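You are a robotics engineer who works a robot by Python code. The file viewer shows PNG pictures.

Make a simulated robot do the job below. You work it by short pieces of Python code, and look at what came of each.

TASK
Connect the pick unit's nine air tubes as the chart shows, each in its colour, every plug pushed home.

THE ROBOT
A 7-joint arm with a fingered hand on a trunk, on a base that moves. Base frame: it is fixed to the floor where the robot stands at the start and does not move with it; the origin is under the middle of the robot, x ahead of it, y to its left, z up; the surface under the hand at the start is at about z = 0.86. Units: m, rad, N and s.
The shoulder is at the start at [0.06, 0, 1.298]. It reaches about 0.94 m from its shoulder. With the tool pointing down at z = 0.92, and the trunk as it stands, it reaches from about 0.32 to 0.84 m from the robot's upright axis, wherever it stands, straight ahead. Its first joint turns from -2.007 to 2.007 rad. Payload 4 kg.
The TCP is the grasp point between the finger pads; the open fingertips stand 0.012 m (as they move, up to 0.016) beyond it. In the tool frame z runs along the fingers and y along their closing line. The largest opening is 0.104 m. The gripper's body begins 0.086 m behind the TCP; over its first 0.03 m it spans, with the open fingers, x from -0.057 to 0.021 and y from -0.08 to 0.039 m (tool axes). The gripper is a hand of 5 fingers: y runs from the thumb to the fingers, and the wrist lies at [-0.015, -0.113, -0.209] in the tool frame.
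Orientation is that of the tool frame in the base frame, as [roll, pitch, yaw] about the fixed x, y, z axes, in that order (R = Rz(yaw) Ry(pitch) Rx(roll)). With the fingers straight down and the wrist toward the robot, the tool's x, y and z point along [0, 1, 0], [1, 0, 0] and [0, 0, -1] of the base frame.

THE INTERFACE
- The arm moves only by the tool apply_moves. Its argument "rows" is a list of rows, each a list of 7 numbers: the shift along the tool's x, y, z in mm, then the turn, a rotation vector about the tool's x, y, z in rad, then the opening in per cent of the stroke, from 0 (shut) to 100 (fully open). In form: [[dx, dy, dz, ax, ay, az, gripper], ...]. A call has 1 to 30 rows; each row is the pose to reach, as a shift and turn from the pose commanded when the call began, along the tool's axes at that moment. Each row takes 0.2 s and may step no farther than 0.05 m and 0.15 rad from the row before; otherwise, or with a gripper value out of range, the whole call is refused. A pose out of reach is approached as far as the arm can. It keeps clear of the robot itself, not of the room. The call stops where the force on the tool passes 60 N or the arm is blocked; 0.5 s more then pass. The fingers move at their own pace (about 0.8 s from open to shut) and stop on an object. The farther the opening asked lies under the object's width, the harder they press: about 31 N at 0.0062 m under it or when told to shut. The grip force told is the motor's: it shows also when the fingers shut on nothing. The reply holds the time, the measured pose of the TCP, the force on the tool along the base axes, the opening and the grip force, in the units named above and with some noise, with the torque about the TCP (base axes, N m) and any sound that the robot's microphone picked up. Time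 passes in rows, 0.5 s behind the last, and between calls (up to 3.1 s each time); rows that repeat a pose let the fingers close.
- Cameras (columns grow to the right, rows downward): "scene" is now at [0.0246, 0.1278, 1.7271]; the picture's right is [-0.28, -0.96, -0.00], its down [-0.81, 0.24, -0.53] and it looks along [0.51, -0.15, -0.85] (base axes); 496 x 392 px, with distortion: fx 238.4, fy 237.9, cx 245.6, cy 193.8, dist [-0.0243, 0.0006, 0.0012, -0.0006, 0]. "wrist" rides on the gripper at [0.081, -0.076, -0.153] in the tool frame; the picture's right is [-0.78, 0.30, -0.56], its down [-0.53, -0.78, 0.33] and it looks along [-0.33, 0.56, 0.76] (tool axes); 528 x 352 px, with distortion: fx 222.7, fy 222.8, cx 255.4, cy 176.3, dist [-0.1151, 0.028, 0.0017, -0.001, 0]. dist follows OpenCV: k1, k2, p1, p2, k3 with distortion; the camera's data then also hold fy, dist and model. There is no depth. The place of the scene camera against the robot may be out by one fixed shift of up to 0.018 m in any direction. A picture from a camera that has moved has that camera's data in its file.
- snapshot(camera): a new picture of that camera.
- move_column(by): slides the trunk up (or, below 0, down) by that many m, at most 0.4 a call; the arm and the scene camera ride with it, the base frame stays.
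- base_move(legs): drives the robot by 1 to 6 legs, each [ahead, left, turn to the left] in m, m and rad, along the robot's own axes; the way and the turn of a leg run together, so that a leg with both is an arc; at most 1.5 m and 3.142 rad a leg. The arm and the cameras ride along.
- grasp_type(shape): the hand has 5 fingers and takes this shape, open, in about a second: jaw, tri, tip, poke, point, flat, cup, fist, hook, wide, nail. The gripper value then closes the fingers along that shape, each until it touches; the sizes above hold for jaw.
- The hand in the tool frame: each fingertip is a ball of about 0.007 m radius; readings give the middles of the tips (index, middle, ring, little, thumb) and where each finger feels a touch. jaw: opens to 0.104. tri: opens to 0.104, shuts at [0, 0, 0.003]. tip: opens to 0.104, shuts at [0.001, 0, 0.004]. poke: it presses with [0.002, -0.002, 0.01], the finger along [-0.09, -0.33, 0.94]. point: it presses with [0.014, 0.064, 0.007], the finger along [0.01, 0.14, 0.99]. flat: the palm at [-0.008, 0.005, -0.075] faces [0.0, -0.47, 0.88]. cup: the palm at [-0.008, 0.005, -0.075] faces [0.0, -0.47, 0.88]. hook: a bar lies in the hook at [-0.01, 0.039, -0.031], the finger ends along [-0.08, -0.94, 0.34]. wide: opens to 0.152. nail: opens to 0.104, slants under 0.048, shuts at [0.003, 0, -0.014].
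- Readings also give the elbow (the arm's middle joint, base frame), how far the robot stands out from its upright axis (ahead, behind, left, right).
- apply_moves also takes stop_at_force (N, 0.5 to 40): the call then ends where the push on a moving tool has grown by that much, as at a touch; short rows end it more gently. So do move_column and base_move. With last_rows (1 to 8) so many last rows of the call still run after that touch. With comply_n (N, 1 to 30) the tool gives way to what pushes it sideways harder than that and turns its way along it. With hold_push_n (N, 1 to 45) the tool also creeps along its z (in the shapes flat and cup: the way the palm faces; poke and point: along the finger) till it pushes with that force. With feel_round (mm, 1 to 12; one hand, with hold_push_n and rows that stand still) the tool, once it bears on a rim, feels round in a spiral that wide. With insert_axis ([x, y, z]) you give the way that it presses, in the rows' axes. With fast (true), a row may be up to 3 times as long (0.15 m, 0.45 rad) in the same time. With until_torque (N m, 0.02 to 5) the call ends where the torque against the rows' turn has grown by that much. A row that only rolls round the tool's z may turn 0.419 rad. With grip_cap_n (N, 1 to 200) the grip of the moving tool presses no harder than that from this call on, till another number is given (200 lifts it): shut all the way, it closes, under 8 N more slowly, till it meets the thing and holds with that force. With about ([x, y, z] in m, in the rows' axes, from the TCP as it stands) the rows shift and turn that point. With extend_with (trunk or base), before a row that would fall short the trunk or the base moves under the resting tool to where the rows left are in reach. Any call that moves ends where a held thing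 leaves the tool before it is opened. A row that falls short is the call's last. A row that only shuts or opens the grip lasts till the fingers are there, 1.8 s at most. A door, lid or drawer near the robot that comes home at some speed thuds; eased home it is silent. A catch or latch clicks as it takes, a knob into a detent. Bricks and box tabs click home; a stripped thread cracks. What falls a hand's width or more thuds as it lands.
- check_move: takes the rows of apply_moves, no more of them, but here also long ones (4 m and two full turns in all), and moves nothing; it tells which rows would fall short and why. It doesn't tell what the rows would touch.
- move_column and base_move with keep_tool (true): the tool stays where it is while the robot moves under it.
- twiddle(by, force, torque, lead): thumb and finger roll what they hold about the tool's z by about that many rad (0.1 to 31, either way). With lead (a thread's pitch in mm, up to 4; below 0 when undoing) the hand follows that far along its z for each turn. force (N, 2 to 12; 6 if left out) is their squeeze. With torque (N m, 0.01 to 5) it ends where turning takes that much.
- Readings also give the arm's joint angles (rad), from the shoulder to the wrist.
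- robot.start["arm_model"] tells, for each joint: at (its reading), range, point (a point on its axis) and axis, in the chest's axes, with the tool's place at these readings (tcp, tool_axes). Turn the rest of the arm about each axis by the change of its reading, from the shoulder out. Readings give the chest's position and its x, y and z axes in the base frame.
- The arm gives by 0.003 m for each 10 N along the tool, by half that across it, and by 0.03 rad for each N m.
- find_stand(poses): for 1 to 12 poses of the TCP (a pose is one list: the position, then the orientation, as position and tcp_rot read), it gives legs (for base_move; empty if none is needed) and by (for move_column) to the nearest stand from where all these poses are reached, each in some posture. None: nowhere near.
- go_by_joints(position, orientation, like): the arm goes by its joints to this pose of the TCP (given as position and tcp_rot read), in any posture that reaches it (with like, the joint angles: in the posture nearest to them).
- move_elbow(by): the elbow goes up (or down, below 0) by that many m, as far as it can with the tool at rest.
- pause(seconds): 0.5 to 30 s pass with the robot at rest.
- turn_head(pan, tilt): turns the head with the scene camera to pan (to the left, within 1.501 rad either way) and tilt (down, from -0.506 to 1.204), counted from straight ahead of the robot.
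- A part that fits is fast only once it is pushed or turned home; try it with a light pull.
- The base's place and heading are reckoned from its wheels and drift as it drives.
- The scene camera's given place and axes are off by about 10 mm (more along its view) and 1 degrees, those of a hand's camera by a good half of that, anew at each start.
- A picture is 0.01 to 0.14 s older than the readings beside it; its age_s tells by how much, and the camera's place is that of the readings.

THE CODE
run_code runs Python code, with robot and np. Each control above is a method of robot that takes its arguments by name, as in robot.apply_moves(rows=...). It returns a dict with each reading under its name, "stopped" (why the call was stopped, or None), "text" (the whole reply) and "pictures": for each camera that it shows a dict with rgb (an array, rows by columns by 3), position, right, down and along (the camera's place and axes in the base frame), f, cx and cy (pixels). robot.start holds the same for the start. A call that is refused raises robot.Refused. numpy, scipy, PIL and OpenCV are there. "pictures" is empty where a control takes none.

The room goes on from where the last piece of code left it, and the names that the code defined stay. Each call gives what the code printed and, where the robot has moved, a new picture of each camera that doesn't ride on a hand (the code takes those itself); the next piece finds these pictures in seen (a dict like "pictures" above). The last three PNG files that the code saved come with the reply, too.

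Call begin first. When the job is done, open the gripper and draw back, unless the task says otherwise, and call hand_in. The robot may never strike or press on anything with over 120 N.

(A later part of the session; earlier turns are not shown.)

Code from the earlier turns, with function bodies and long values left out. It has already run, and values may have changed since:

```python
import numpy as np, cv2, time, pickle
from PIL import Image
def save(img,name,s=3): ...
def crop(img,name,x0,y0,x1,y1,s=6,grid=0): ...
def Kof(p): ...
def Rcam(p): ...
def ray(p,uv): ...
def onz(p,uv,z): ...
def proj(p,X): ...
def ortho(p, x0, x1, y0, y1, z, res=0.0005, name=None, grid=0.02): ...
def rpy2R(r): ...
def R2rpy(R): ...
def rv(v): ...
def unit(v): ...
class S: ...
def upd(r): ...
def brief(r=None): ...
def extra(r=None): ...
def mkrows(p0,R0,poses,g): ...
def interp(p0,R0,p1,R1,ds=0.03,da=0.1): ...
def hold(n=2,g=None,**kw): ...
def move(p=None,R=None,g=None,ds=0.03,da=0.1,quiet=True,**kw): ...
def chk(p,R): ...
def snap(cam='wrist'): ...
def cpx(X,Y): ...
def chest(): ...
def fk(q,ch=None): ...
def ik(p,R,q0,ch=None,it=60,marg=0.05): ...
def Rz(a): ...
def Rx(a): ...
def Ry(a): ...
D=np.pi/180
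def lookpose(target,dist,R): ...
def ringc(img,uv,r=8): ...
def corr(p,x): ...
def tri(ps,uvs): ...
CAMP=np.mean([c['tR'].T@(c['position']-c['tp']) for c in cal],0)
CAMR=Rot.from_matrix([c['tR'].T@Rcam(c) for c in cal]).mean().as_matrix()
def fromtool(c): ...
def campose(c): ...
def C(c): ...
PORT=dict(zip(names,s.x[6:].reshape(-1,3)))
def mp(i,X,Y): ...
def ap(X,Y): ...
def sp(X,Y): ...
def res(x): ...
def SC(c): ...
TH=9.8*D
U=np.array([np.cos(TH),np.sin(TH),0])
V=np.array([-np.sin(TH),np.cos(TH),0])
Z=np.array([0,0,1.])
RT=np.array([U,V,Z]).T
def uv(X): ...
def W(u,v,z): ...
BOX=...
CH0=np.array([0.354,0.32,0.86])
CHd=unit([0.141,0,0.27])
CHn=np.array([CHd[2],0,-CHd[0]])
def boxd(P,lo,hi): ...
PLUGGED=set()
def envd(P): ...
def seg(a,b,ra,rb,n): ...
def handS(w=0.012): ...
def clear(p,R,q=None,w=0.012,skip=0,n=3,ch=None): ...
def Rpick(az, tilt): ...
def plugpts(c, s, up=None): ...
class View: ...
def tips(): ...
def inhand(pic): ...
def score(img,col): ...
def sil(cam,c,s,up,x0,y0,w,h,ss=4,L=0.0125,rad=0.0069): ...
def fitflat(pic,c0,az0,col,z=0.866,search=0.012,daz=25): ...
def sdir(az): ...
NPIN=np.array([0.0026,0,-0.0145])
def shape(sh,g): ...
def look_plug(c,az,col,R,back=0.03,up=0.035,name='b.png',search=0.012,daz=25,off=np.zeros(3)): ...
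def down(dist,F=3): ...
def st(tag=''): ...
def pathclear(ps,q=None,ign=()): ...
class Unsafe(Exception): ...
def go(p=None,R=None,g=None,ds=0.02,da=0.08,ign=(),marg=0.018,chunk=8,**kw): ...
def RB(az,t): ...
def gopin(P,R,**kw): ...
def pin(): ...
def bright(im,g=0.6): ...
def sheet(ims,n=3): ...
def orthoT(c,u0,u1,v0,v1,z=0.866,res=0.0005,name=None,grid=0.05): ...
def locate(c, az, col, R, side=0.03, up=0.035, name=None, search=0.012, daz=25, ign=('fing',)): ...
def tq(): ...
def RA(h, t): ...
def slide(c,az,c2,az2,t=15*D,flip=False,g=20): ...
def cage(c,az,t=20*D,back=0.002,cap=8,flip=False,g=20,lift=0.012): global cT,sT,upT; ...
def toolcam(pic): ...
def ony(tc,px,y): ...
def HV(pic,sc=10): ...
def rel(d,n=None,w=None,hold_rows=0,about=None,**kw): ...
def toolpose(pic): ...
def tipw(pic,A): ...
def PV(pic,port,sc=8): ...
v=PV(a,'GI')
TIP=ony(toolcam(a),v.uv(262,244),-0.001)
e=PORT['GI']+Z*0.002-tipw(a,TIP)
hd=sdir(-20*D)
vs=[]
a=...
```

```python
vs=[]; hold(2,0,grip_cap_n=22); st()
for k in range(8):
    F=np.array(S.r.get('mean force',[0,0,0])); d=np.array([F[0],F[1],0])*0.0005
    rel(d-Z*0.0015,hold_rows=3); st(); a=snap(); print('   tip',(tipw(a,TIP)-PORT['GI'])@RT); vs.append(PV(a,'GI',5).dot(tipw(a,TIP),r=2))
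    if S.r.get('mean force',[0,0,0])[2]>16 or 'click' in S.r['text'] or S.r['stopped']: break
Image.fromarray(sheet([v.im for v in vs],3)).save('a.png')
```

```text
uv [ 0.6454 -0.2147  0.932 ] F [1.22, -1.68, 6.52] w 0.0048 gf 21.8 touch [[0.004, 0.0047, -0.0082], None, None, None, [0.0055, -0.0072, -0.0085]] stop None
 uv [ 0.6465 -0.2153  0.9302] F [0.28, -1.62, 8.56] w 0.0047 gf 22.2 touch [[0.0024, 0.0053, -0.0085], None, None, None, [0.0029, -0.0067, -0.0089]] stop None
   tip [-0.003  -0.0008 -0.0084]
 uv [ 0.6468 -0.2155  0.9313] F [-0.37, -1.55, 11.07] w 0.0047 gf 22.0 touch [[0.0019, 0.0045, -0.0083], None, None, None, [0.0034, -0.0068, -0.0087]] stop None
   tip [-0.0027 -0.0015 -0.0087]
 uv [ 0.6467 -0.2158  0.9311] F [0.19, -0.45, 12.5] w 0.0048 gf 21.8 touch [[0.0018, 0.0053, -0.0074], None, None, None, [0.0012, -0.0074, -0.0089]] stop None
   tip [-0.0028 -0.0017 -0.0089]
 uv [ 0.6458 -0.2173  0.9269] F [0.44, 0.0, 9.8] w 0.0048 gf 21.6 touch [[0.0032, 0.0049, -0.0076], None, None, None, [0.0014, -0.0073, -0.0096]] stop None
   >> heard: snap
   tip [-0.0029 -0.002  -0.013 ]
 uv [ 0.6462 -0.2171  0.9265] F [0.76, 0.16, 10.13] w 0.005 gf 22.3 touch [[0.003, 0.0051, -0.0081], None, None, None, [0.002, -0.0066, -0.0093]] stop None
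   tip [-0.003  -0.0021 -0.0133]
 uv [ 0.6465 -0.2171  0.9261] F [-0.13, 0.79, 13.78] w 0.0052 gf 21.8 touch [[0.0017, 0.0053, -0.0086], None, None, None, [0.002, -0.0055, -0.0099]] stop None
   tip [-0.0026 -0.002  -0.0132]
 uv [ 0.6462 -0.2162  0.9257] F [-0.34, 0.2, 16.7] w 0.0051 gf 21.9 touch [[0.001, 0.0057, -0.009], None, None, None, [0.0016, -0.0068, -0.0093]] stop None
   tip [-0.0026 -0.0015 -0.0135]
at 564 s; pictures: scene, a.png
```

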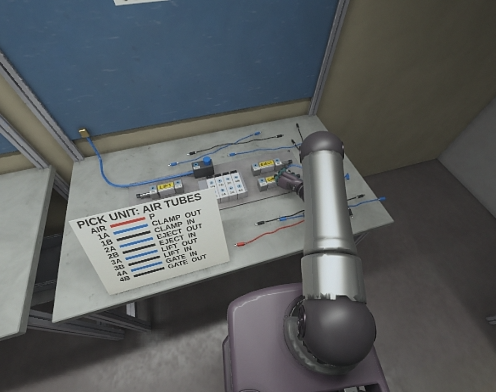

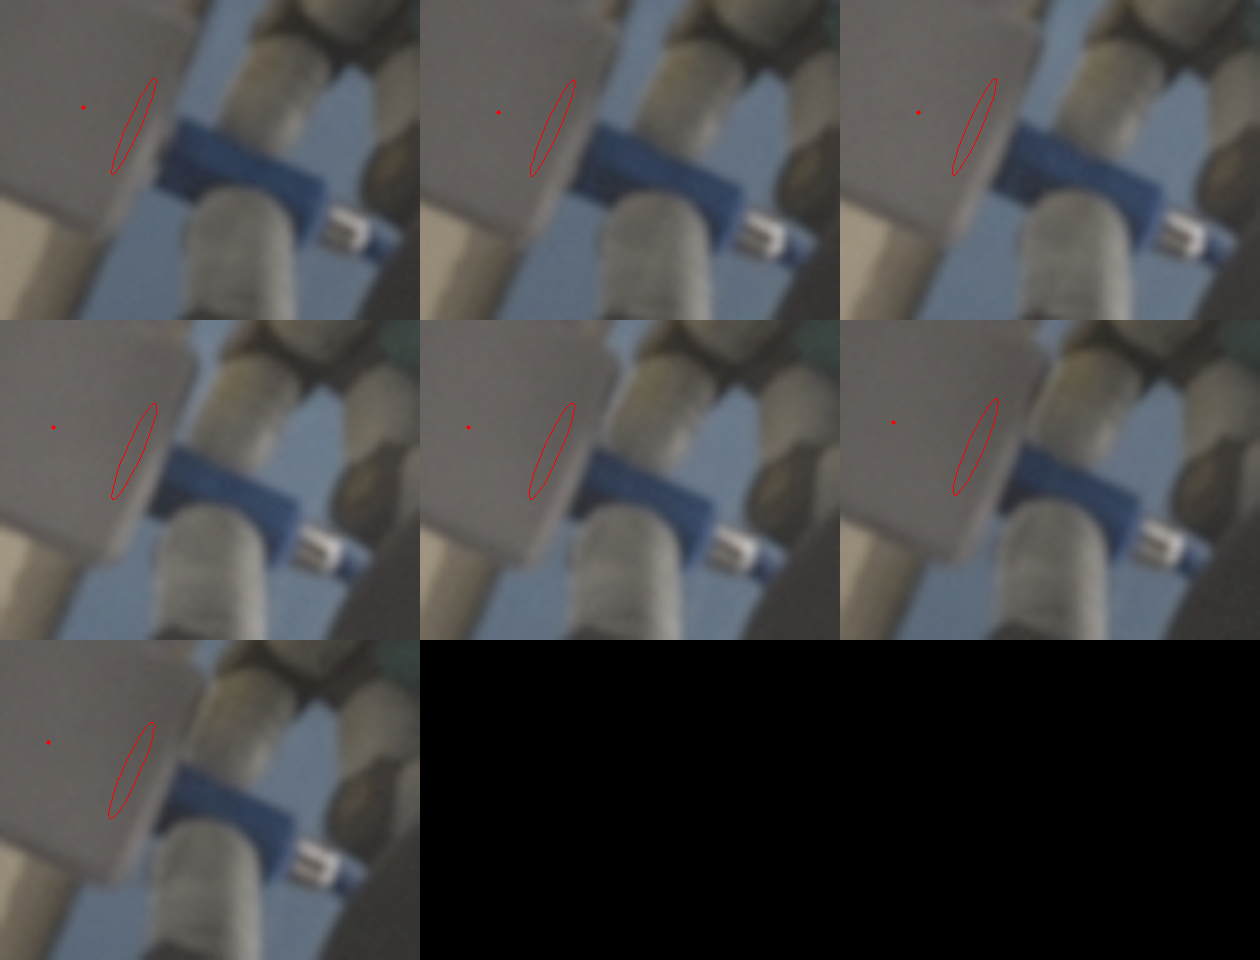

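```python
for k in range(8):
    rel(Z*0.0015,hold_rows=3); F=S.r['mean force']; print(F,S.p[2])
    if F[2]<-3: break
rel(-Z*0.0012,hold_rows=2); hold(5,22); st()
rel(-0.025*hd+Z*0.012,n=6); rel(Z*0.05,n=5)
gopin(W(0.60,-0.22,1.02),Rpick(120*D,-20*D)); gopin(W(0.55,-0.30,1.02),Rpick(90*D,15*D)); hold(2); a=snap(); save(a['rgb'],'a.png',2.5)
```

```text
[-0.56, -0.23, 15.15] 0.9258
[-0.29, -1.0, 10.8] 0.9258
[-1.73, 0.12, 9.63] 0.9258
[-1.09, 0.84, 6.52] 0.926
[0.3, 1.41, 1.79] 0.9269
[0.6, 1.69, -0.9] 0.9257
[0.83, 2.45, -2.66] 0.926
[1.56, 2.87, -6.15] 0.9283
 uv [ 0.6474 -0.2157  0.9285] F [-0.1, 0.14, -0.21] w 0.0227 gf 0.1 touch None stop None
at 586 s; pictures: scene, a.png
```

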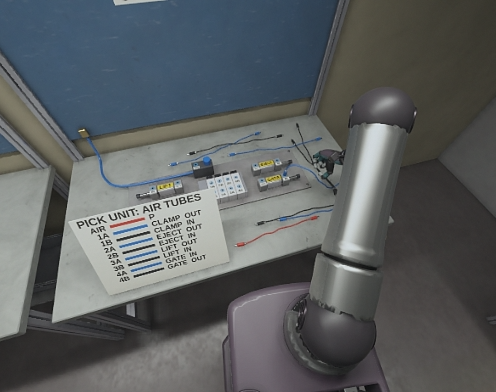

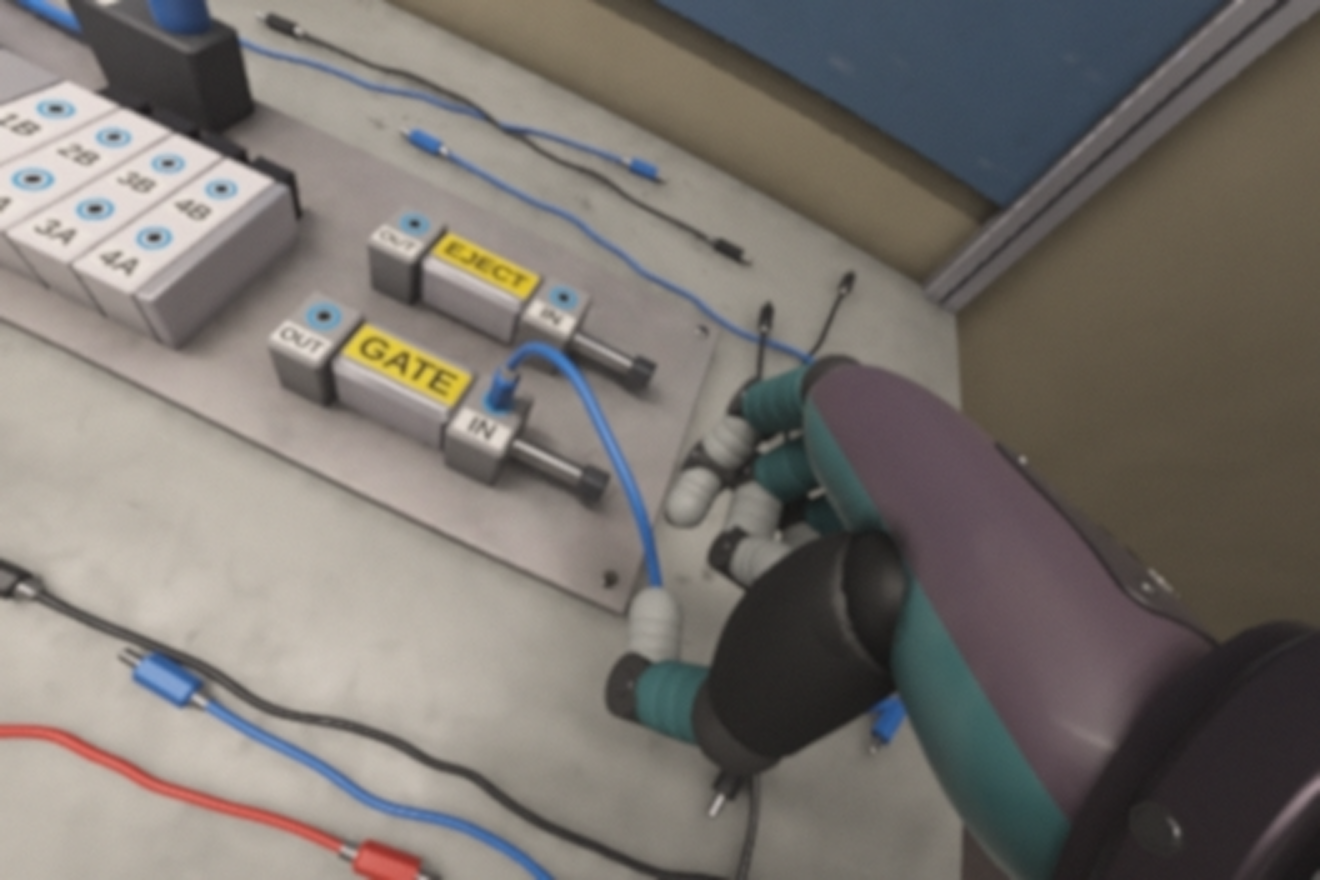

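```python
PLUGGED.add('GI')
gopin(W(0.36,-0.45,1.06),Rpick(90*D,25*D))
R=Rx(0)@rv(V*35*D)@Rpick(90*D,55*D); print(RT.T@R@CAMR[:,2]); p=W(0.25,-0.42,1.0); print(chk(p,R)[:200])
go(p,R); hold(2); a=snap(); save(a['rgb'],'a.png',2.5); print(S.q)
upd(robot.turn_head(pan=0.0,tilt=1.2)); b=snap('scene'); save(b['rgb'],'b.png',2); upd(robot.turn_head(pan=-0.1,tilt=0.95))
```

```text
[ 0.0485  0.4325 -0.9003]
every row is in reach
fingertips at the last pose, as now bent (base frame): [[0.339, -0.376, 0.999], [0.332, -0.412, 1.021], [0.327, -0.428, 1.015], [0.325, -0.441, 1.012], [0.309, -0.382, 1.022]]
[ 0.873  1.386 -0.583  0.949 -2.229 -1.716  2.068]
at 596 s; pictures: scene, a.png, b.png
```

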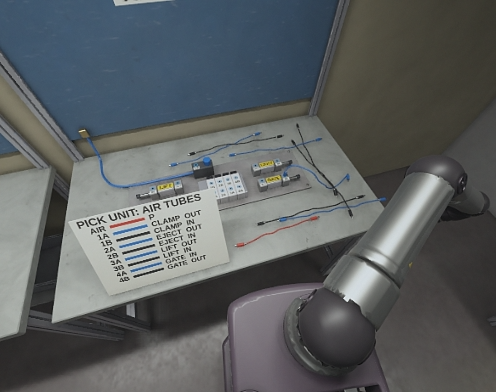

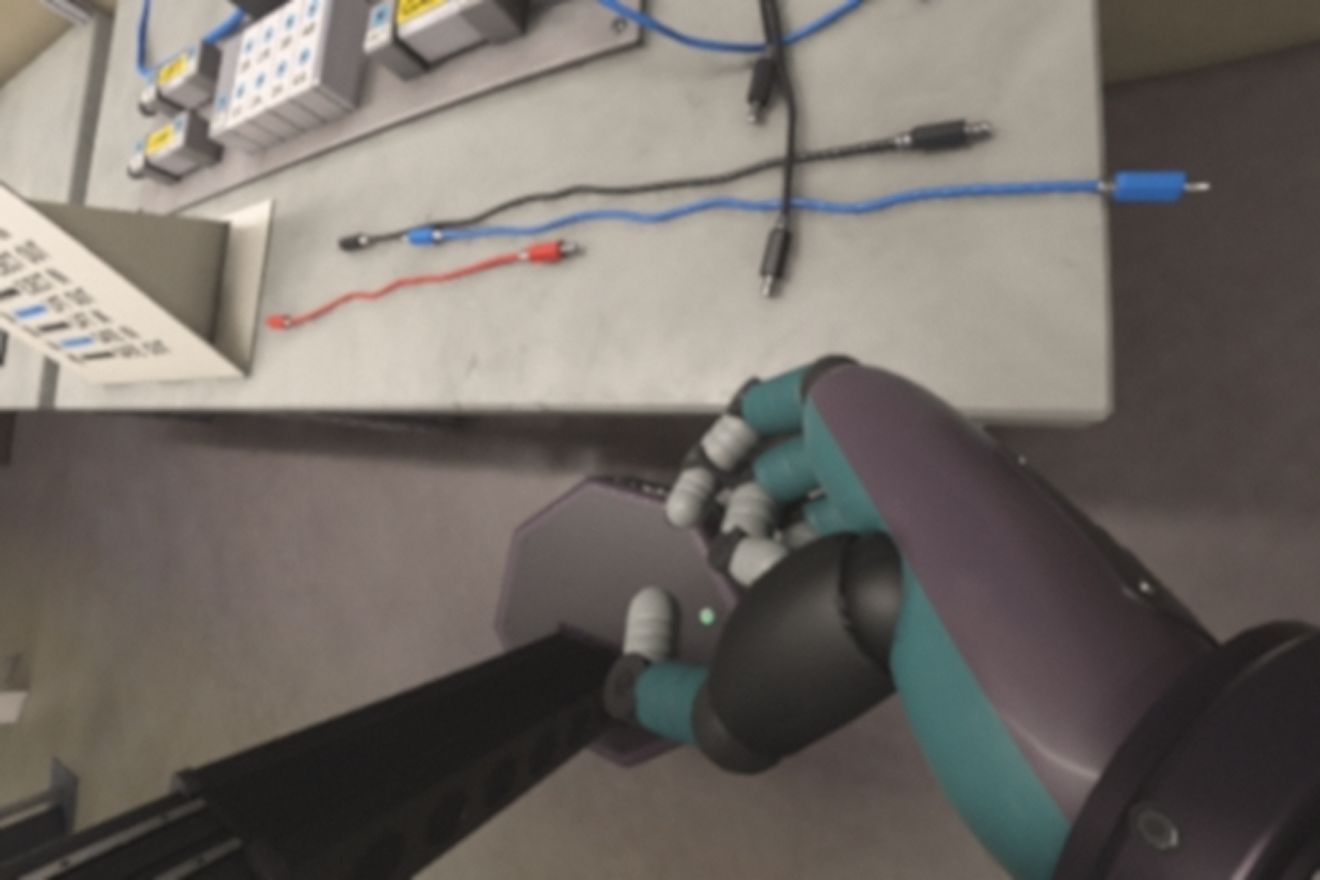

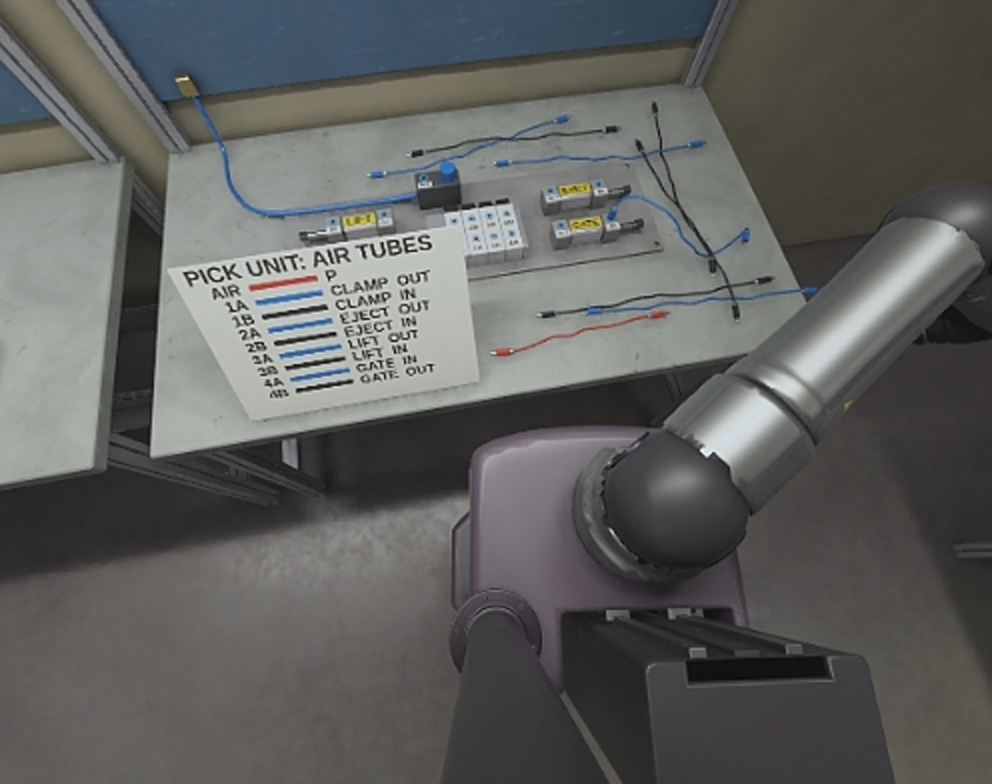

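```python
gopin(W(0.42,-0.35,1.02),Rpick(90*D,20*D)); 
h15=r'''
OT=np.zeros(3)
PT={'P':(0.6353,0.136),'1A':(0.6353,0.1002),'2A':(0.6353,0.0642),'3A':(0.6353,0.0283),'4A':(0.6353,-0.0076),'1B':(0.6847,0.1002),'2B':(0.6847,0.0642),'3B':(0.6847,0.0283),'4B':(0.6847,-0.0076),
'AIR':(0.7854,0.1439),'CO':(0.638,0.2375),'CI':(0.638,0.3405),'LO':(0.727,0.2375),'LI':(0.727,0.3405),'GO':(0.638,-0.1090),'GI':(0.6377,-0.212),'EO':(0.7265,-0.1092),'EI':(0.7265,-0.2118)}
def W(u,v,z): return RT@np.array([u,v,z],float)+OT
def uv(X): return (np.array(X)-OT)@RT
def setframe(th,ot):
    global TH,U,V,RT,OT
    TH=th; U=np.array([np.cos(TH),np.sin(TH),0]); V=np.array([-np.sin(TH),np.cos(TH),0]); RT=np.array([U,V,Z]).T; OT=np.array(ot,float)
    for n,(u_,v_) in PT.items(): PORT[n]=W(u_,v_,0.936 if n=='AIR' else 0.914)
BOX.update({'table':([0.323,-0.578,0.80],[1.05,0.72,0.86]),'plate':([0.574,-0.326,0.8],[0.83,0.456,0.872]),'manif':([0.603,-0.036,0.8],[0.732,0.156,0.914]),
'gate':([0.608,-0.23,0.8],[0.652,-0.092,0.914]),'eject':([0.696,-0.23,0.8],[0.742,-0.092,0.914]),'clamp':([0.608,0.22,0.8],[0.652,0.358,0.914]),'lift':([0.696,0.22,0.8],[0.742,0.358,0.914]),
'rodG':([0.619,-0.293,0.8],[0.641,-0.23,0.904]),'rodE':([0.707,-0.293,0.8],[0.729,-0.23,0.904]),'rodC':([0.619,0.358,0.8],[0.641,0.421,0.904]),'rodL':([0.707,0.358,0.8],[0.729,0.421,0.904])})
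GUS=np.array([[0.354,0.86],[0.536,0.86],[0.47,1.08]])
def envd(P):
    P=uv(P); o={k:boxd(P,*b) for k,b in BOX.items()}
    Q=P-CH0; o['chart']=boxd(np.c_[Q@CHd,Q[:,1],Q@CHn],[0,-0.214,-0.004],[0.308,0.214,0.004])
    e=unit(GUS[2]-GUS[1]); nrm=np.array([e[1],-e[0]]); d1=(P[:,[0,2]]-GUS[1])@nrm; d2=-(Q@CHn); d3=np.abs(P[:,1]-0.32)-0.131
    d12=np.maximum(np.maximum(d1,d2),P[:,2]-1.08); o['gusset']=np.where((d12>0)&(d3>0),np.hypot(d12,d3),np.maximum(d12,d3))
    for n in PLUGGED:
        c=uv(PORT[n]); d=np.c_[np.hypot(P[:,0]-c[0],P[:,1]-c[1]),np.maximum(P[:,2]-c[2]-0.028,0)]
        o['plug'+n]=np.linalg.norm(d,axis=1)-0.007
    return o
def handS(w=0.012,sh=None):
    sh=sh or S.r['shape']; y=w/2+0.008; d=y-0.013
    if sh=='nail': I=[[0.003,y,-0.014],[0.005,0.033+d*.8,-0.021],[0.009,0.045+d*.4,-0.041],[0.014,0.032,-0.08]]; T=[[0.002,-y,-0.015],[0.002,-0.041-d*.8,-0.022],[0.005,-0.052-d*.4,-0.05],[0.006,-0.03,-0.09]]
    else: I=[[0,y,0.004],[0.004,0.028+d*.8,-0.013],[0.009,0.042+d*.4,-0.035],[0.014,0.032,-0.078]]; T=[[0,-y,0.003],[0.002,-0.034-d*.7,-0.018],[0.005,-0.042-d*.4,-0.05],[0.006,-0.028,-0.09]]
    s=seg(I[0],I[1],.007,.009,4)+seg(I[1],I[2],.009,.01,3)+seg(I[2],I[3],.01,.011,4)
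    s+=seg(T[0],T[1],.008,.0107,4)+seg(T[1],T[2],.0107,.013,3)+seg(T[2],T[3],.014,.019,3)
    for x,dy,dz in((-0.008,0,0),(-0.027,-0.001,-0.006),(-0.043,-0.009,-0.016)):
        s+=seg([x,0.025+dy,-0.03+dz],[x,0.002+dy,-0.032+dz],.01,.009,3)+seg([x,0.025+dy,-0.03+dz],[x-0.002,0.035+dy,-0.075+dz/2],.01,.011,4)
    for x in(-0.04,-0.017,0.004): s+=seg([x,0.02,-0.085],[x,-0.04,-0.125],.018,.02,4)
    s+=seg([-0.015,-0.06,-0.14],[-0.014,-0.113,-0.211],.044,.052,4)
    s+=[[0.084,-0.081,-0.16,0.026]]+seg([0.07,-0.09,-0.17],[0.02,-0.1,-0.18],.018,.018,3)
    return np.array(s)
'''
exec(h15); setframe(9.8*D,[0,0,0])
a=snap(); tc=toolcam(a); H=handS(S.r['gripper_width']); im=crop(a['rgb'],None,200,100,528,352,3)
for h in H[:-8]:
    u_=proj(tc,h[:3]); d=np.linalg.norm(h[:3]-tc['position'])
    cv2.circle(im,(int((u_[0]-200+.5)*3),int((u_[1]-100+.5)*3)),int(h[3]/d*222*3),(255,255,0),1)
Image.fromarray(im).save('a.png')
CAGE=np.array([0.003,-0.001,-0.0095])
def inspose(n,h,t,dz=0.0135): R=RA(h*D,t*D); return PORT[n]+Z*dz-R@CAGE,R
def scan(n,plugged,ts=(68,),hs=range(-120,121,5)):
    global PLUGGED
    old=PLUGGED; PLUGGED=set(plugged); out=[]
    for t in ts:
        for h in hs:
            p,R=inspose(n,h,t); H=handS(0.012,'nail'); P=p+H[:,:3]@R.T; o=envd(P)
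            best=min((float((d-H[:,3]+np.where((np.arange(len(H))<42)&(k in BOX and k!='knob'),0.01,0)).min()),k,int((d-H[:,3]).argmin())) for k,d in o.items())
            if best[0]>0.002: out.append('%d:%d(%s)'%(h,best[0]*1000,best[1]))
    PLUGGED=old; return out
seq=['LI','EO','LO','1B','CI','P','AIR','2B','EI','3B','4B','GO','1A','CO','2A','3A','4A']; pl={'GI'}
for n in seq: print(n,' '.join(scan(n,pl))); pl.add(n)
```

```text
LI -120:2(hose) -115:18(lift) -110:18(lift) -105:18(lift) -100:18(lift) -95:18(lift) -90:18(lift) -85:18(lift) -80:18(lift) -75:18(lift) -70:14(plate) -65:6(gusset) 0:3(gusset) 5:11(plate) 10:8(clamp) 30:4(manif) 100:11(plate) 105:15(plate) 110:16(lift) 115:16(lift) 120:16(lift)
EO -60:4(manif) -55:12(plate) -50:14(plate) -45:18(eject) -40:18(eject) -35:18(eject) -30:18(eject) -25:18(eject) -20:18(eject) -15:18(eject) -10:18(eject) -5:17(plate) 0:14(plate) 5:12(plate) 10:7(plugGI) 50:2(rodE) 75:5(rodE) 80:10(plate) 85:10(plate) 90:10(plate) 95:10(plate) 100:11(plate) 105:14(plate) 110:16(eject) 115:16(eject) 120:16(eject)
LO -5:6(gusset) 0:14(plate) 5:11(plate) 10:3(manif) 105:4(knob) 110:4(reg) 115:4(reg) 120:4(reg)
1B -20:6(chart) -15:16(manif) -10:16(manif) -5:16(manif) 0:16(manif) 5:16(manif) 10:16(manif) 15:16(manif) 20:16(plate) 25:11(plate) 30:5(manif) 35:3(manif) 90:5(eject) 95:10(plate) 100:10(plate) 105:7(knob) 110:5(knob) 115:4(knob) 120:3(knob)
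CI -120:16(plugLI) -115:17(plugLI) -110:18(clamp) -105:18(clamp) -100:18(clamp) -95:18(clamp) -90:18(clamp) -85:4(gusset) 40:13(plate) 45:3(manif)
P -5:8(chart) 0:17(manif) 5:17(manif) 10:17(manif) 15:17(manif) 20:17(manif) 25:17(manif) 30:17(manif) 35:17(manif) 40:14(plug1B) 45:5(manif)
AIR -120:5(hose) -115:4(hose) -110:4(hose) -40:4(knob) 80:3(knob) 85:3(knob) 90:2(knob) 95:2(knob)
2B 15:4(plug1B) 20:6(plug1B) 25:9(plug1B) 30:4(gate) 95:10(plate) 100:10(plate) 105:10(plate) 110:10(plate) 115:10(plate) 120:11(plate)
EI -60:5(plugGI) -55:3(plugGI) -50:4(plugGI) 40:4(plugGI) 45:8(plugGI) 50:11(plugGI) 55:14(plugGI) 60:16(plugGI) 65:17(eject) 70:17(eject) 75:17(eject) 80:17(eject) 85:17(eject) 90:17(eject) 95:17(eject) 100:17(eject) 105:17(eject) 110:17(eject) 115:17(eject) 120:17(eject)
3B 15:4(plug2B) 20:6(plug2B) 25:9(plug2B) 30:4(gate) 95:10(plate) 100:10(plate) 105:10(plate) 110:10(plate) 115:10(plate) 120:11(plate)
4B 15:4(plug3B) 20:6(plug3B) 25:9(plug3B) 30:4(gate) 110:4(plugEO) 115:6(plugEO) 120:8(plugEO)
GO -95:3(manif) -90:14(plate) -85:17(plug4B) -80:18(gate) -75:18(gate) -70:18(gate) -65:18(gate) -60:17(gate) -55:17(gate) -50:17(gate) -45:18(gate) -40:18(gate) -35:18(gate) -30:18(gate) -25:18(gate) -20:18(gate) -15:18(gate) -10:18(gate) -5:18(gate) 0:18(gate) 5:18(gate) 10:18(gate) 15:17(gate) 20:17(gate) 25:17(gate) 30:17(gate) 35:17(gate) 40:13(plate) 45:10(plate) 50:3(rodG) 110:2(plugEI) 115:7(plugEI) 120:4(plugEO)
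1A 15:4(plugP) 20:6(plugP) 25:9(plugP) 30:11(plugP) 35:13(plugP) 40:14(plug2B) 45:10(plug2B)
CO 20:15(chart) 25:16(clamp) 30:16(clamp) 35:16(plugP) 40:13(plate) 45:2(manif)
2A 15:4(plug1A) 20:6(plug1A) 25:9(plug1A) 30:11(plug1A) 35:13(plug1A) 40:14(plug3B) 45:10(gate)
3A 15:4(plug2A) 20:6(plug2A) 25:9(plug2A) 30:11(plug2A) 35:13(plug2A) 40:14(plug4B) 45:10(gate)
4A 15:4(plug3A) 20:6(plug3A) 25:9(plug3A) 30:11(plug3A) 35:13(plug3A) 40:14(plate) 45:10(gate)
at 600 s; pictures: scene, a.png
```

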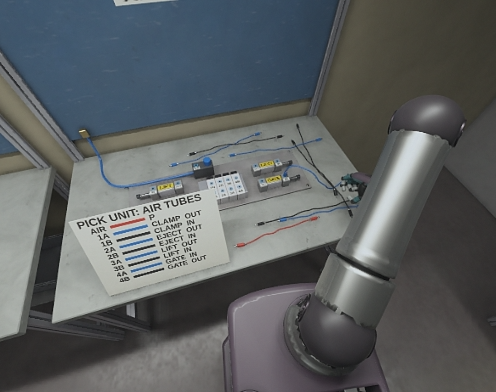

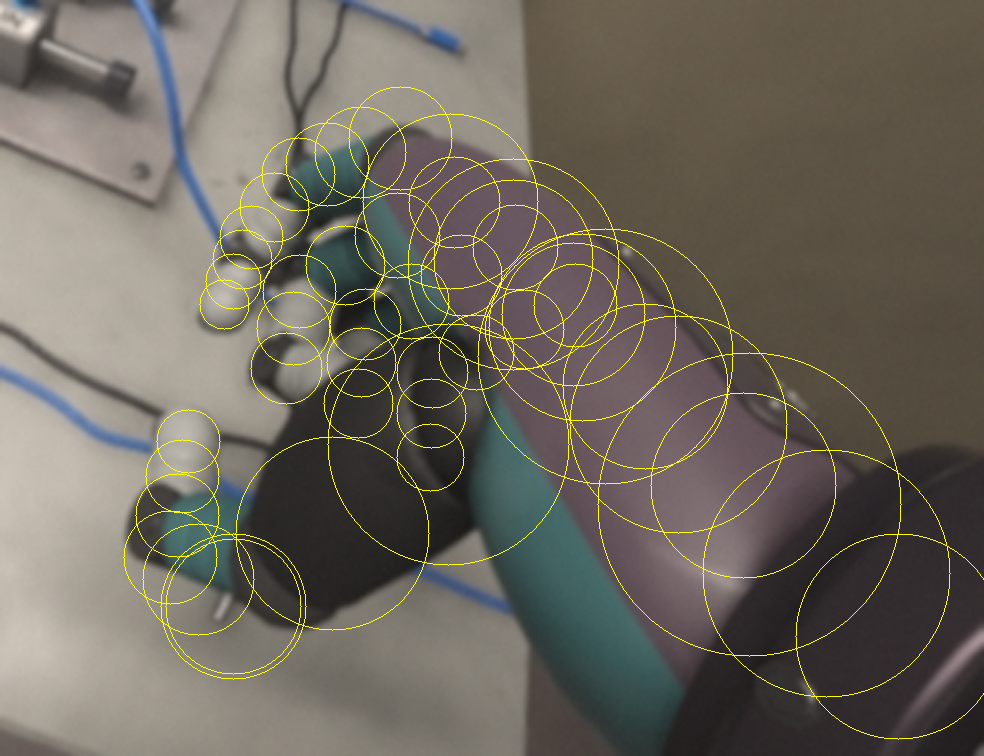

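```python
gopin(W(0.50,-0.15,1.25),Rpick(90*D,0))
ims=[]; sp_=[]
upd(robot.turn_head(pan=0.0,tilt=0.75))
for R in (Rpick(90*D,25*D),Rpick(90*D,25*D)@Rz(-50*D)):
    cam=np.array([0.31,0.07,1.48]); p=cam-R@CAMP; print(chk(p,R)[:120])
    try: go(p,R)
    except Unsafe as e: print(e)
    hold(2); b=snap('scene'); sp_.append(b); X=S.p+S.R@CAMP; v=View(b,X,55,45,7).dot(X,r=3).ball(S.p+S.R@[0.084,-0.081,-0.16],0.026)
    for k in range(3): cv2.line(v.im,tuple(map(int,v.px(X))),tuple(map(int,v.px(X+S.R@CAMR[:,k]*0.02))),[(255,0,0),(0,255,0),(0,128,255)][k],1)
    ims.append(bright(v.im,0.7)); print(np.linalg.norm(X-b['position']))
Image.fromarray(np.hstack(ims)).save('a.png')
```

```text
every row is in reach
fingertips at the last pose, as now bent (base frame): [[0.405, 0.072, 1.319], [0.387, 0.044, 1.34
0.37939875808771356
every row is in reach
fingertips at the last pose, as now bent (base frame): [[0.417, 0.169, 1.365], [0.417, 0.131, 1.38
0.3774721423559362
at 615 s; pictures: scene, a.png
```

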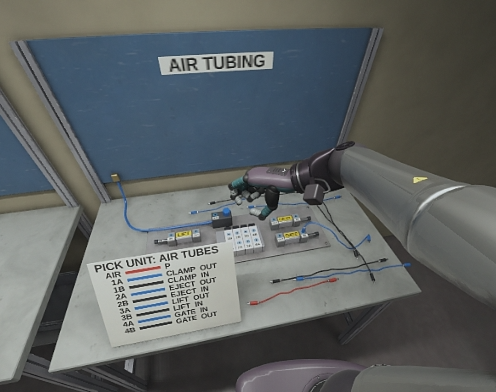

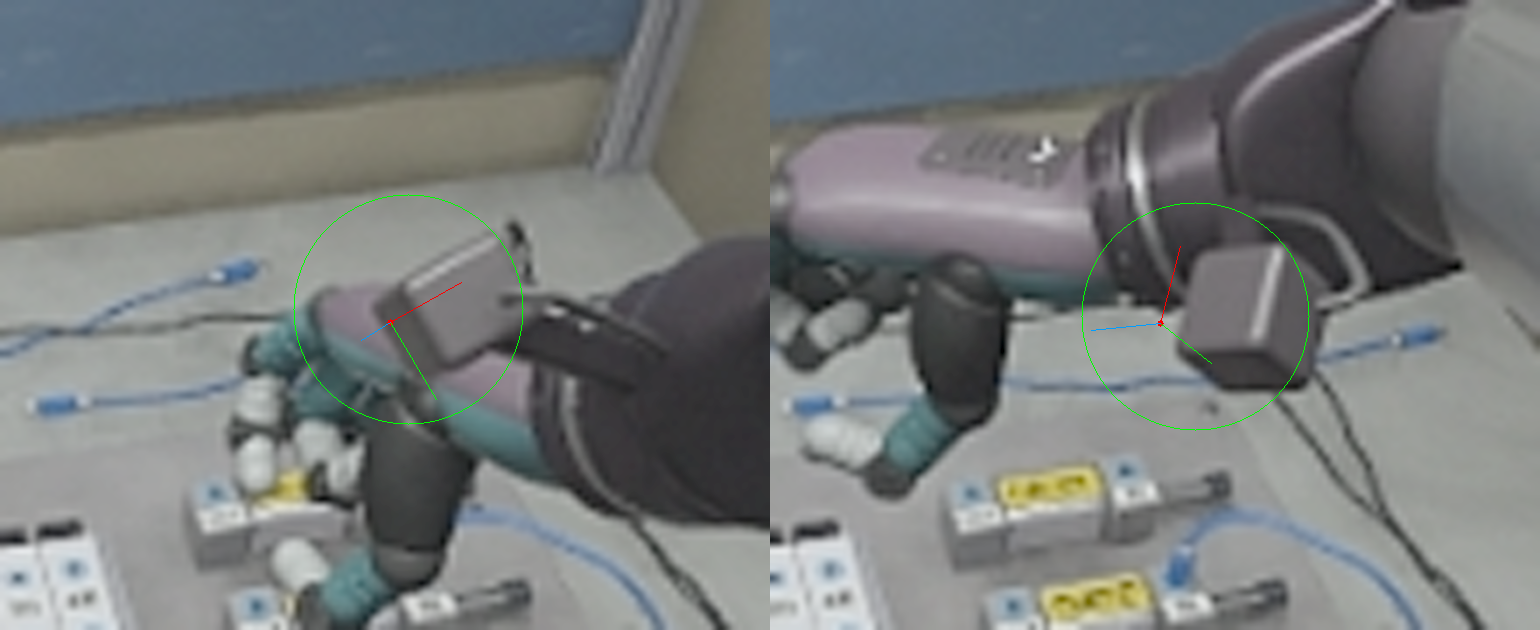

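```python
h15=h15.replace('[0.084,-0.081,-0.16,0.026]','[0.086,-0.084,-0.163,0.023]'); exec(h15); setframe(9.8*D,[0,0,0])
gopin(W(0.50,-0.2,1.15),Rpick(90*D,10*D)); upd(robot.turn_head(pan=0.0,tilt=1.0))
for n,pl in [('LI',{'GI'}),('LO',{'GI','LI'}),('AIR',{'GI','LI','LO','P','1B','CI'}),('AIR',{'GI','LI','P','1B','CI'})]:
    for t,dz in((72,0.025),(66,0.0135),(60,0.0135)):
        out=[]
        PLUGGED=set(pl)
        for h in range(-50,50,5):
            p,R=inspose(n,h,t,dz); H=handS(0.012,'nail'); P=p+H[:,:3]@R.T; o=envd(P)
            best=min((float((d-H[:,3]+np.where((np.arange(len(H))<42)&(k in BOX and k!='knob'),0.01,0)).min()),k,int((d-H[:,3]).argmin())) for k,d in o.items())
            if best[0]>0.0: out.append('%d:%d(%s,%d)'%(h,best[0]*1000,best[1],best[2]))
        print(n,t,' '.join(out))
PLUGGED={'GI'}
```

```text
LI 72 5:7(gusset,57) 10:12(plate,58) 15:2(clamp,58) 25:4(clamp,58) 30:3(manif,58)
LI 66 0:8(gusset,57) 5:16(gusset,58) 10:14(clamp,58) 15:4(clamp,58) 20:0(clamp,58) 25:5(clamp,58) 30:2(manif,58)
LI 60 -10:2(gusset,58) -5:7(gusset,58) 0:13(gusset,58) 5:18(lift,0) 10:18(lift,0) 15:10(clamp,58) 20:7(clamp,58) 25:11(clamp,58) 30:8(manif,58) 35:1(manif,58)
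LO 72 -5:9(gusset,58) 0:17(plate,58) 5:14(plate,58) 10:7(manif,58)
LO 66 -5:8(gusset,58) 0:17(lift,3) 5:17(lift,3) 10:9(manif,58)
LO 60 -10:2(gusset,58) -5:12(gusset,58) 0:18(lift,3) 5:18(lift,3) 10:15(manif,58) 15:6(manif,58)
AIR 72 -40:7(knob,13) -35:1(manif,58)
AIR 66 -45:2(clamp,58) -40:4(knob,13) -35:1(knob,13)
AIR 60 -50:9(knob,13) -45:7(knob,13) -40:4(knob,13) -35:1(knob,13)
AIR 72 -40:7(knob,13) -35:1(manif,58)
AIR 66 -45:2(clamp,58) -40:4(knob,13) -35:1(knob,13)
AIR 60 -50:9(knob,13) -45:7(knob,13) -40:4(knob,13) -35:1(knob,13)
at 621 s; pictures: scene
```

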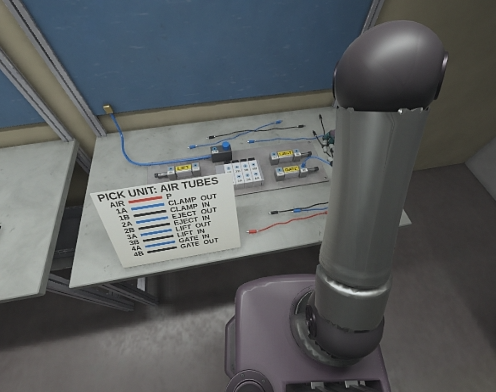

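```python
def vchest(u_,v_,z,hd=0): return W(u_,v_,z),RT@Rz(hd)
def swivels(p,R,ch,n=25,seed=0):
    rng=np.random.default_rng(seed); out=[]
    for k in range(n):
        q0=np.array([rng.uniform(-.8,1.5),rng.uniform(.6,1.9),rng.uniform(-1.5,1.5),rng.uniform(.8,2.2),rng.uniform(-2,2),rng.uniform(-1.5,1.5),rng.uniform(-2.5,2.5)])
        q,e=ik(p,R,q0,ch,it=40)
        if e<1e-3:
            _,_,pts,_=fk(q,ch); A=np.array(seg(pts[5],pts[3],.05,.06,10)+seg(pts[3],pts[1],.068,.068,6)); o=envd(A[:,:3])
            cl=min((float((d-A[:,3]).min()),k) for k,d in o.items()); out.append((cl,uv(pts[3]),q))
    return sorted(out,key=lambda o:-o[0][0])
p,R=inspose('LI',9,68)
print('wrist',uv(p+R@[-0.014,-0.113,-0.211]))
for b in [(0.16,-0.1,1.3),(0.2,-0.1,1.3),(0.24,-0.1,1.3),(0.2,-0.2,1.3),(0.24,-0.2,1.3),(0.24,-0.1,1.4),(0.24,-0.15,1.22)]:
    o=swivels(p,R,vchest(*b),40); print(b,len(o))
    for x in o[:1]+o[len(o)//4:len(o)//4+1]+o[len(o)//2:len(o)//2+1]: print('    ',round(x[0][0],3),x[0][1],x[1].round(2),x[2].round(2))
```

```text
wrist [0.5663 0.2016 1.0187]
(0.16, -0.1, 1.3) 31
     0.027 gusset [ 0.53 -0.12  1.15] [ 0.07  2.03  1.25  1.38 -0.42 -0.59 -2.69]
     0.019 gusset [ 0.46 -0.13  1.05] [ 0.12  2.39  1.66  1.38 -0.27 -0.46  2.91]
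     0.01 chart [ 0.56 -0.    1.3 ] [-0.28  1.57  0.6   1.38 -0.35 -0.82 -1.86]
(0.2, -0.1, 1.3) 38
     0.027 gusset [ 0.6  -0.02  1.29] [-0.23  1.6   0.69  1.49 -0.32 -0.9  -2.  ]
     0.027 gusset [ 0.6  -0.03  1.28] [-0.21  1.62  0.72  1.49  2.81  0.89  1.1 ]
     0.022 gusset [ 0.49 -0.14  1.04] [ 0.17  2.43  1.59  1.49 -0.34 -0.55  2.95]
(0.24, -0.1, 1.3) 38
     0.027 gusset [ 0.63 -0.09  1.2 ] [-0.03  1.86  1.    1.58 -0.39 -0.89 -2.44]
     0.027 gusset [0.62 0.05 1.33] [-0.43  1.49  0.48  1.58 -0.19 -1.05 -1.81]
     0.024 gusset [ 0.51 -0.14  1.02] [ 0.21  2.48  1.54  1.58 -0.39 -0.62  2.95]
(0.2, -0.2, 1.3) 37
     0.027 gusset [ 0.54 -0.14  1.1 ] [-0.22  2.18  1.54  1.19 -0.37 -0.63 -2.92]
     0.023 chart [ 0.58 -0.07  1.24] [-0.39  1.73  0.89  1.19 -0.2  -0.77 -2.21]
     0.018 gusset [ 0.46 -0.13  1.02] [-0.34  2.5   2.13  1.19 -0.37 -0.5   2.78]
(0.24, -0.2, 1.3) 35
     0.027 gusset [ 0.58 -0.14  1.09] [-0.21  2.2   1.51  1.29 -0.38 -0.73 -2.92]
     0.027 gusset [ 0.6  -0.12  1.14] [-0.24  2.04  1.31  1.29  2.81  0.79  0.45]
     0.022 gusset [ 0.49 -0.14  1.01] [-0.3   2.52  2.01  1.29 -0.44 -0.6   2.88]
(0.24, -0.1, 1.4) 25
     0.027 gusset [ 0.58 -0.1   1.19] [ 0.01  2.21  1.12  1.31 -0.71 -0.73 -2.47]
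     0.027 gusset [0.61 0.06 1.34] [-0.47  1.76  0.45  1.31 -0.3  -1.05 -1.75]
     0.027 gusset [0.61 0.04 1.33] [-0.42  1.78  0.51  1.31  2.8   1.03  1.32]
(0.24, -0.15, 1.22) 25
     0.027 gusset [ 0.62 -0.14  1.08] [-0.03  2.    1.38  1.61 -0.18 -0.86 -2.95]
     0.027 gusset [ 0.62 -0.03  1.28] [-0.35  1.41  0.74  1.61 -0.05 -0.94 -2.1 ]
     0.021 gate [ 0.56 -0.15  0.99] [-0.01  2.28  1.64  1.61 -0.2  -0.81  2.95]
at 621 s; pictures: none, as the robot has not moved
```

```python
b=SC(seen['scene'])
for z in(1.12,1.17): print(z,onz(b,(237,283),z),onz(b,(227,320),z),onz(b,(290,273),z))
gopin(W(0.40,-0.40,1.1),Rpick(150*D,0*D)); print(S.q)
gopin(W(0.40,-0.38,1.08),Rpick(215*D,-20*D)); print(S.q)
R=RA(70*D,50*D); P=W(0.33,-0.33,1.03); print(chk(P-R@NPIN,R)[:200],ik(P-R@NPIN,R,S.q))
gopin(P,R); hold(2); a=snap(); save(a['rgb'],'a.png',2.5); print(S.q)
```

```text
1.12 [0.1446 0.1732 1.12  ] [0.0656 0.1957 1.12  ] [0.1655 0.0429 1.12  ]
1.17 [0.1347 0.1722 1.17  ] [0.0623 0.1929 1.17  ] [0.1539 0.0528 1.17  ]
[ 0.531  1.044 -0.613  1.206 -2.122 -1.578  0.62 ]
[ 0.529  1.129 -0.478  1.03  -2.506 -1.784 -0.342]
every row is in reach
fingertips at the last pose, as now bent (base frame): [[0.363, -0.265, 1.03], [0.382, -0.288, 1.061], [0.386, -0.284, 1.078], [0.387, -0.282, 1.09], [0.4, -0.273, 1.03]] (array([ 0.6354,  1.2483, -0.328 ,  1.0857, -2.7713, -1.8979, -1.1411]), np.float64(1.94634167780838e-05))
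[ 0.632  1.248 -0.333  1.091 -2.765 -1.895 -1.145]
at 634 s; pictures: scene, a.png
```

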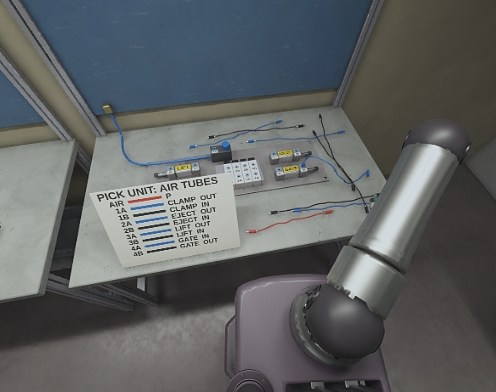

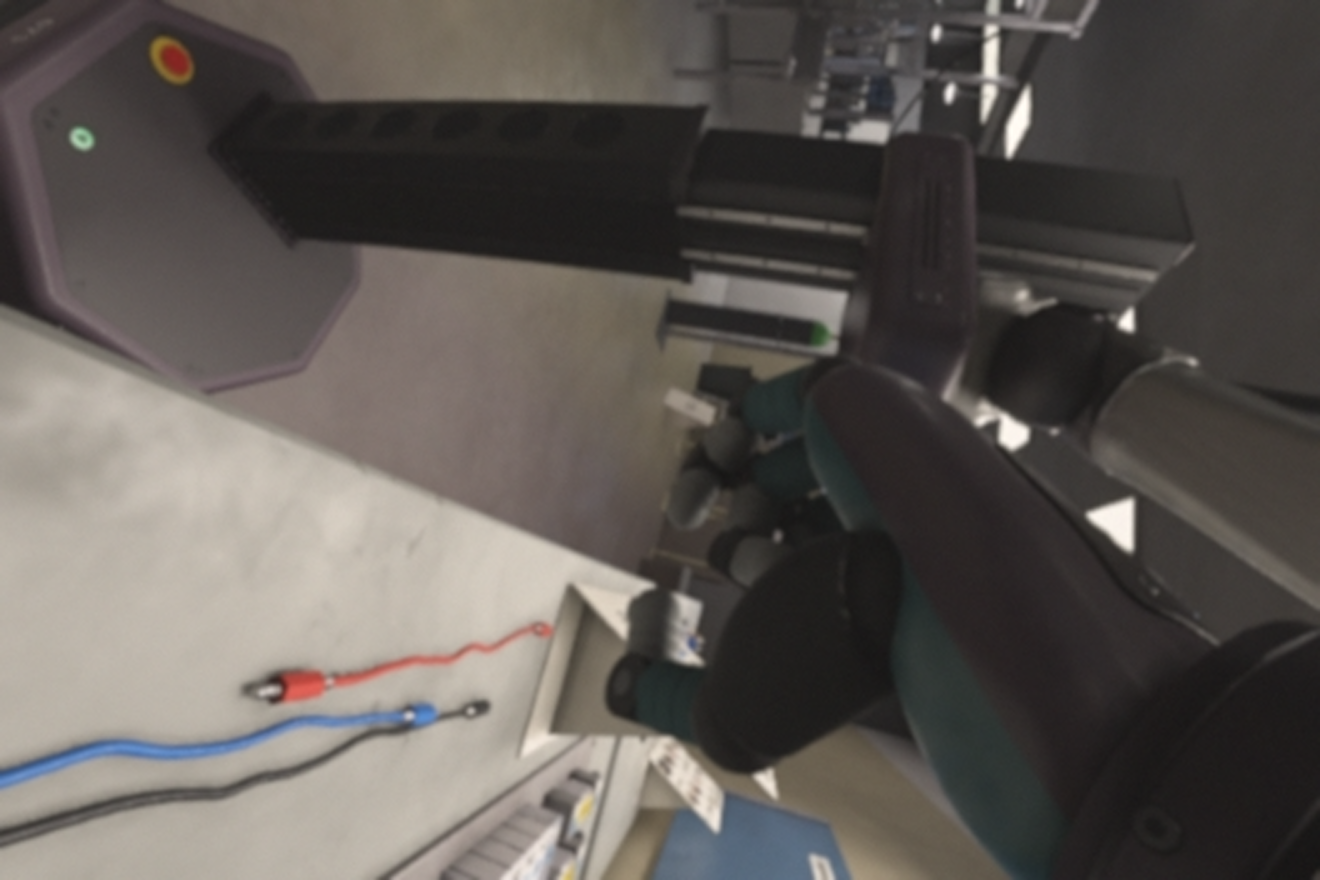

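```python
gopin(W(0.40,-0.38,1.08),Rpick(200*D,-10*D)); gopin(W(0.45,-0.28,1.10),Rpick(140*D,10*D))
h16=r'''
def baseuv():
    o=S.r['robot x, y, heading']; return uv([o[0],o[1],0])[:2],o[2]-TH
def drive(u_,v_,hd=0):
    o=S.r['robot x, y, heading']; legs=[]; dth=TH+hd-o[2]; th=o[2]
    if abs(dth)>0.02: legs.append([0,0,float(dth)]); th+=dth
    d=Rz(th).T@(W(u_,v_,0)-[o[0],o[1],0]); legs.append([float(d[0]),float(d[1]),0])
    r=upd(robot.base_move(legs=legs)); print('base',baseuv(),r['stopped'])
def cyan(img):
    f=img.astype(float); return (f[...,2]+f[...,1])/2-f[...,0]
def portobs(a,rmax=8):
    cam=C(a); out=[]; H=handS(S.r['gripper_width']); hp=proj(cam,a['tp']+H[:-4,:3]@a['tR'].T); hr=H[:-4,3]/np.linalg.norm(a['tp']+H[:-4,:3]@a['tR'].T-cam['position'],axis=1)*222+10
    for n in PORT:
        if n in PLUGGED: continue
        u=proj(cam,PORT[n]); d=PORT[n]-cam['position']
        if not(14<u[0]<514 and 14<u[1]<338) or (np.linalg.norm(hp-u,axis=1)<hr).any() or -d[2]/np.linalg.norm(d)<0.45 or np.linalg.norm(d)>0.45: continue
        out.append(n)
    return cam,out
def ringscore(cy,cam,X):
    t=np.linspace(0,2*np.pi,12,endpoint=False); e=np.c_[np.cos(t),np.sin(t),0*t]
    def samp(P):
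        u=proj(cam,P.reshape(-1,3)).astype(np.float32); return cv2.remap(cy,u[:,:1].copy(),u[:,1:].copy(),cv2.INTER_LINEAR).reshape(P.shape[:-1])
    r=samp(X[:,None,:]+0.0068*e); o=samp(X[:,None,:]+0.0115*e); i=samp(X[:,None,:]+0.002*e)
    return r.mean(1)-0.5*r.std(1)-0.6*np.abs(o).mean(1)-0.4*i.mean(1)
def reloc(pics,rng=0.015,apply=True,name=None):
    from scipy.optimize import minimize
    data=[]
    for a in pics:
        cam,ns=portobs(a); cy=cyan(a['rgb']).astype(np.float32); cy-=np.median(cy); data.append((cy,cam,ns))
    cen=np.mean([PORT[n] for _,_,ns in data for n in ns],0)
    def T(x,X): return (X-cen)@Rz(x[2]*D).T+cen+[x[0]/1000,x[1]/1000,0]
    def cost(x): return -np.concatenate([ringscore(cy,cam,T(x,np.array([PORT[n] for n in ns]))) for cy,cam,ns in data if ns]).mean()+0.02*x[2]**2
    g=np.arange(-rng*1000,rng*1000+1,2); b=min((cost([i,j,k]),(i,j,k)) for i in g for j in g for k in(-1.2,0,1.2))
    r=minimize(cost,b[1],method='Nelder-Mead',options=dict(xatol=0.02,fatol=1e-3,initial_simplex=np.array(b[1])+np.vstack([np.zeros(3),np.diag([1,1,.4])])))
    print('reloc mm,mm,deg',r.x,'score',round(-r.fun,1),[ns for _,_,ns in data])
    if apply: setframe(TH+r.x[2]*D,T(r.x,OT[None])[0]*[1,1,0])
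    if name:
        a=pics[-1]; v=View(a,cen,130,100,3)
        for n in PORT: v.ring(PORT[n],0.009)
        v.save(name)
    return r.x
'''
exec(h16)
drive(0.22,-0.10); print(uv(S.p),S.q)
R=Rpick(120*D,20*D)@Rx(20*D); go(lookpose(W(0.68,0.0,0.914),0.33,R),R); hold(2); a=snap(); reloc([a],name='a.png'); print(S.q)
```

```text
base (array([ 0.2254, -0.102 ]), -0.004042266695444302) None
[ 0.7187 -0.2967  1.082 ] [ 0.258  0.953 -0.628  1.443 -2.039 -1.459  0.923]
reloc mm,mm,deg [ 0.2483  0.8512 -0.175 ] score 26.4 [['1A', '1B', '2A', '2B', '3A', '3B', '4A', 'AIR', 'CO', 'LO', 'P']]
[-0.417  0.724 -0.653  2.049 -1.894 -0.934  1.555]
at 650 s; pictures: scene, a.png
```

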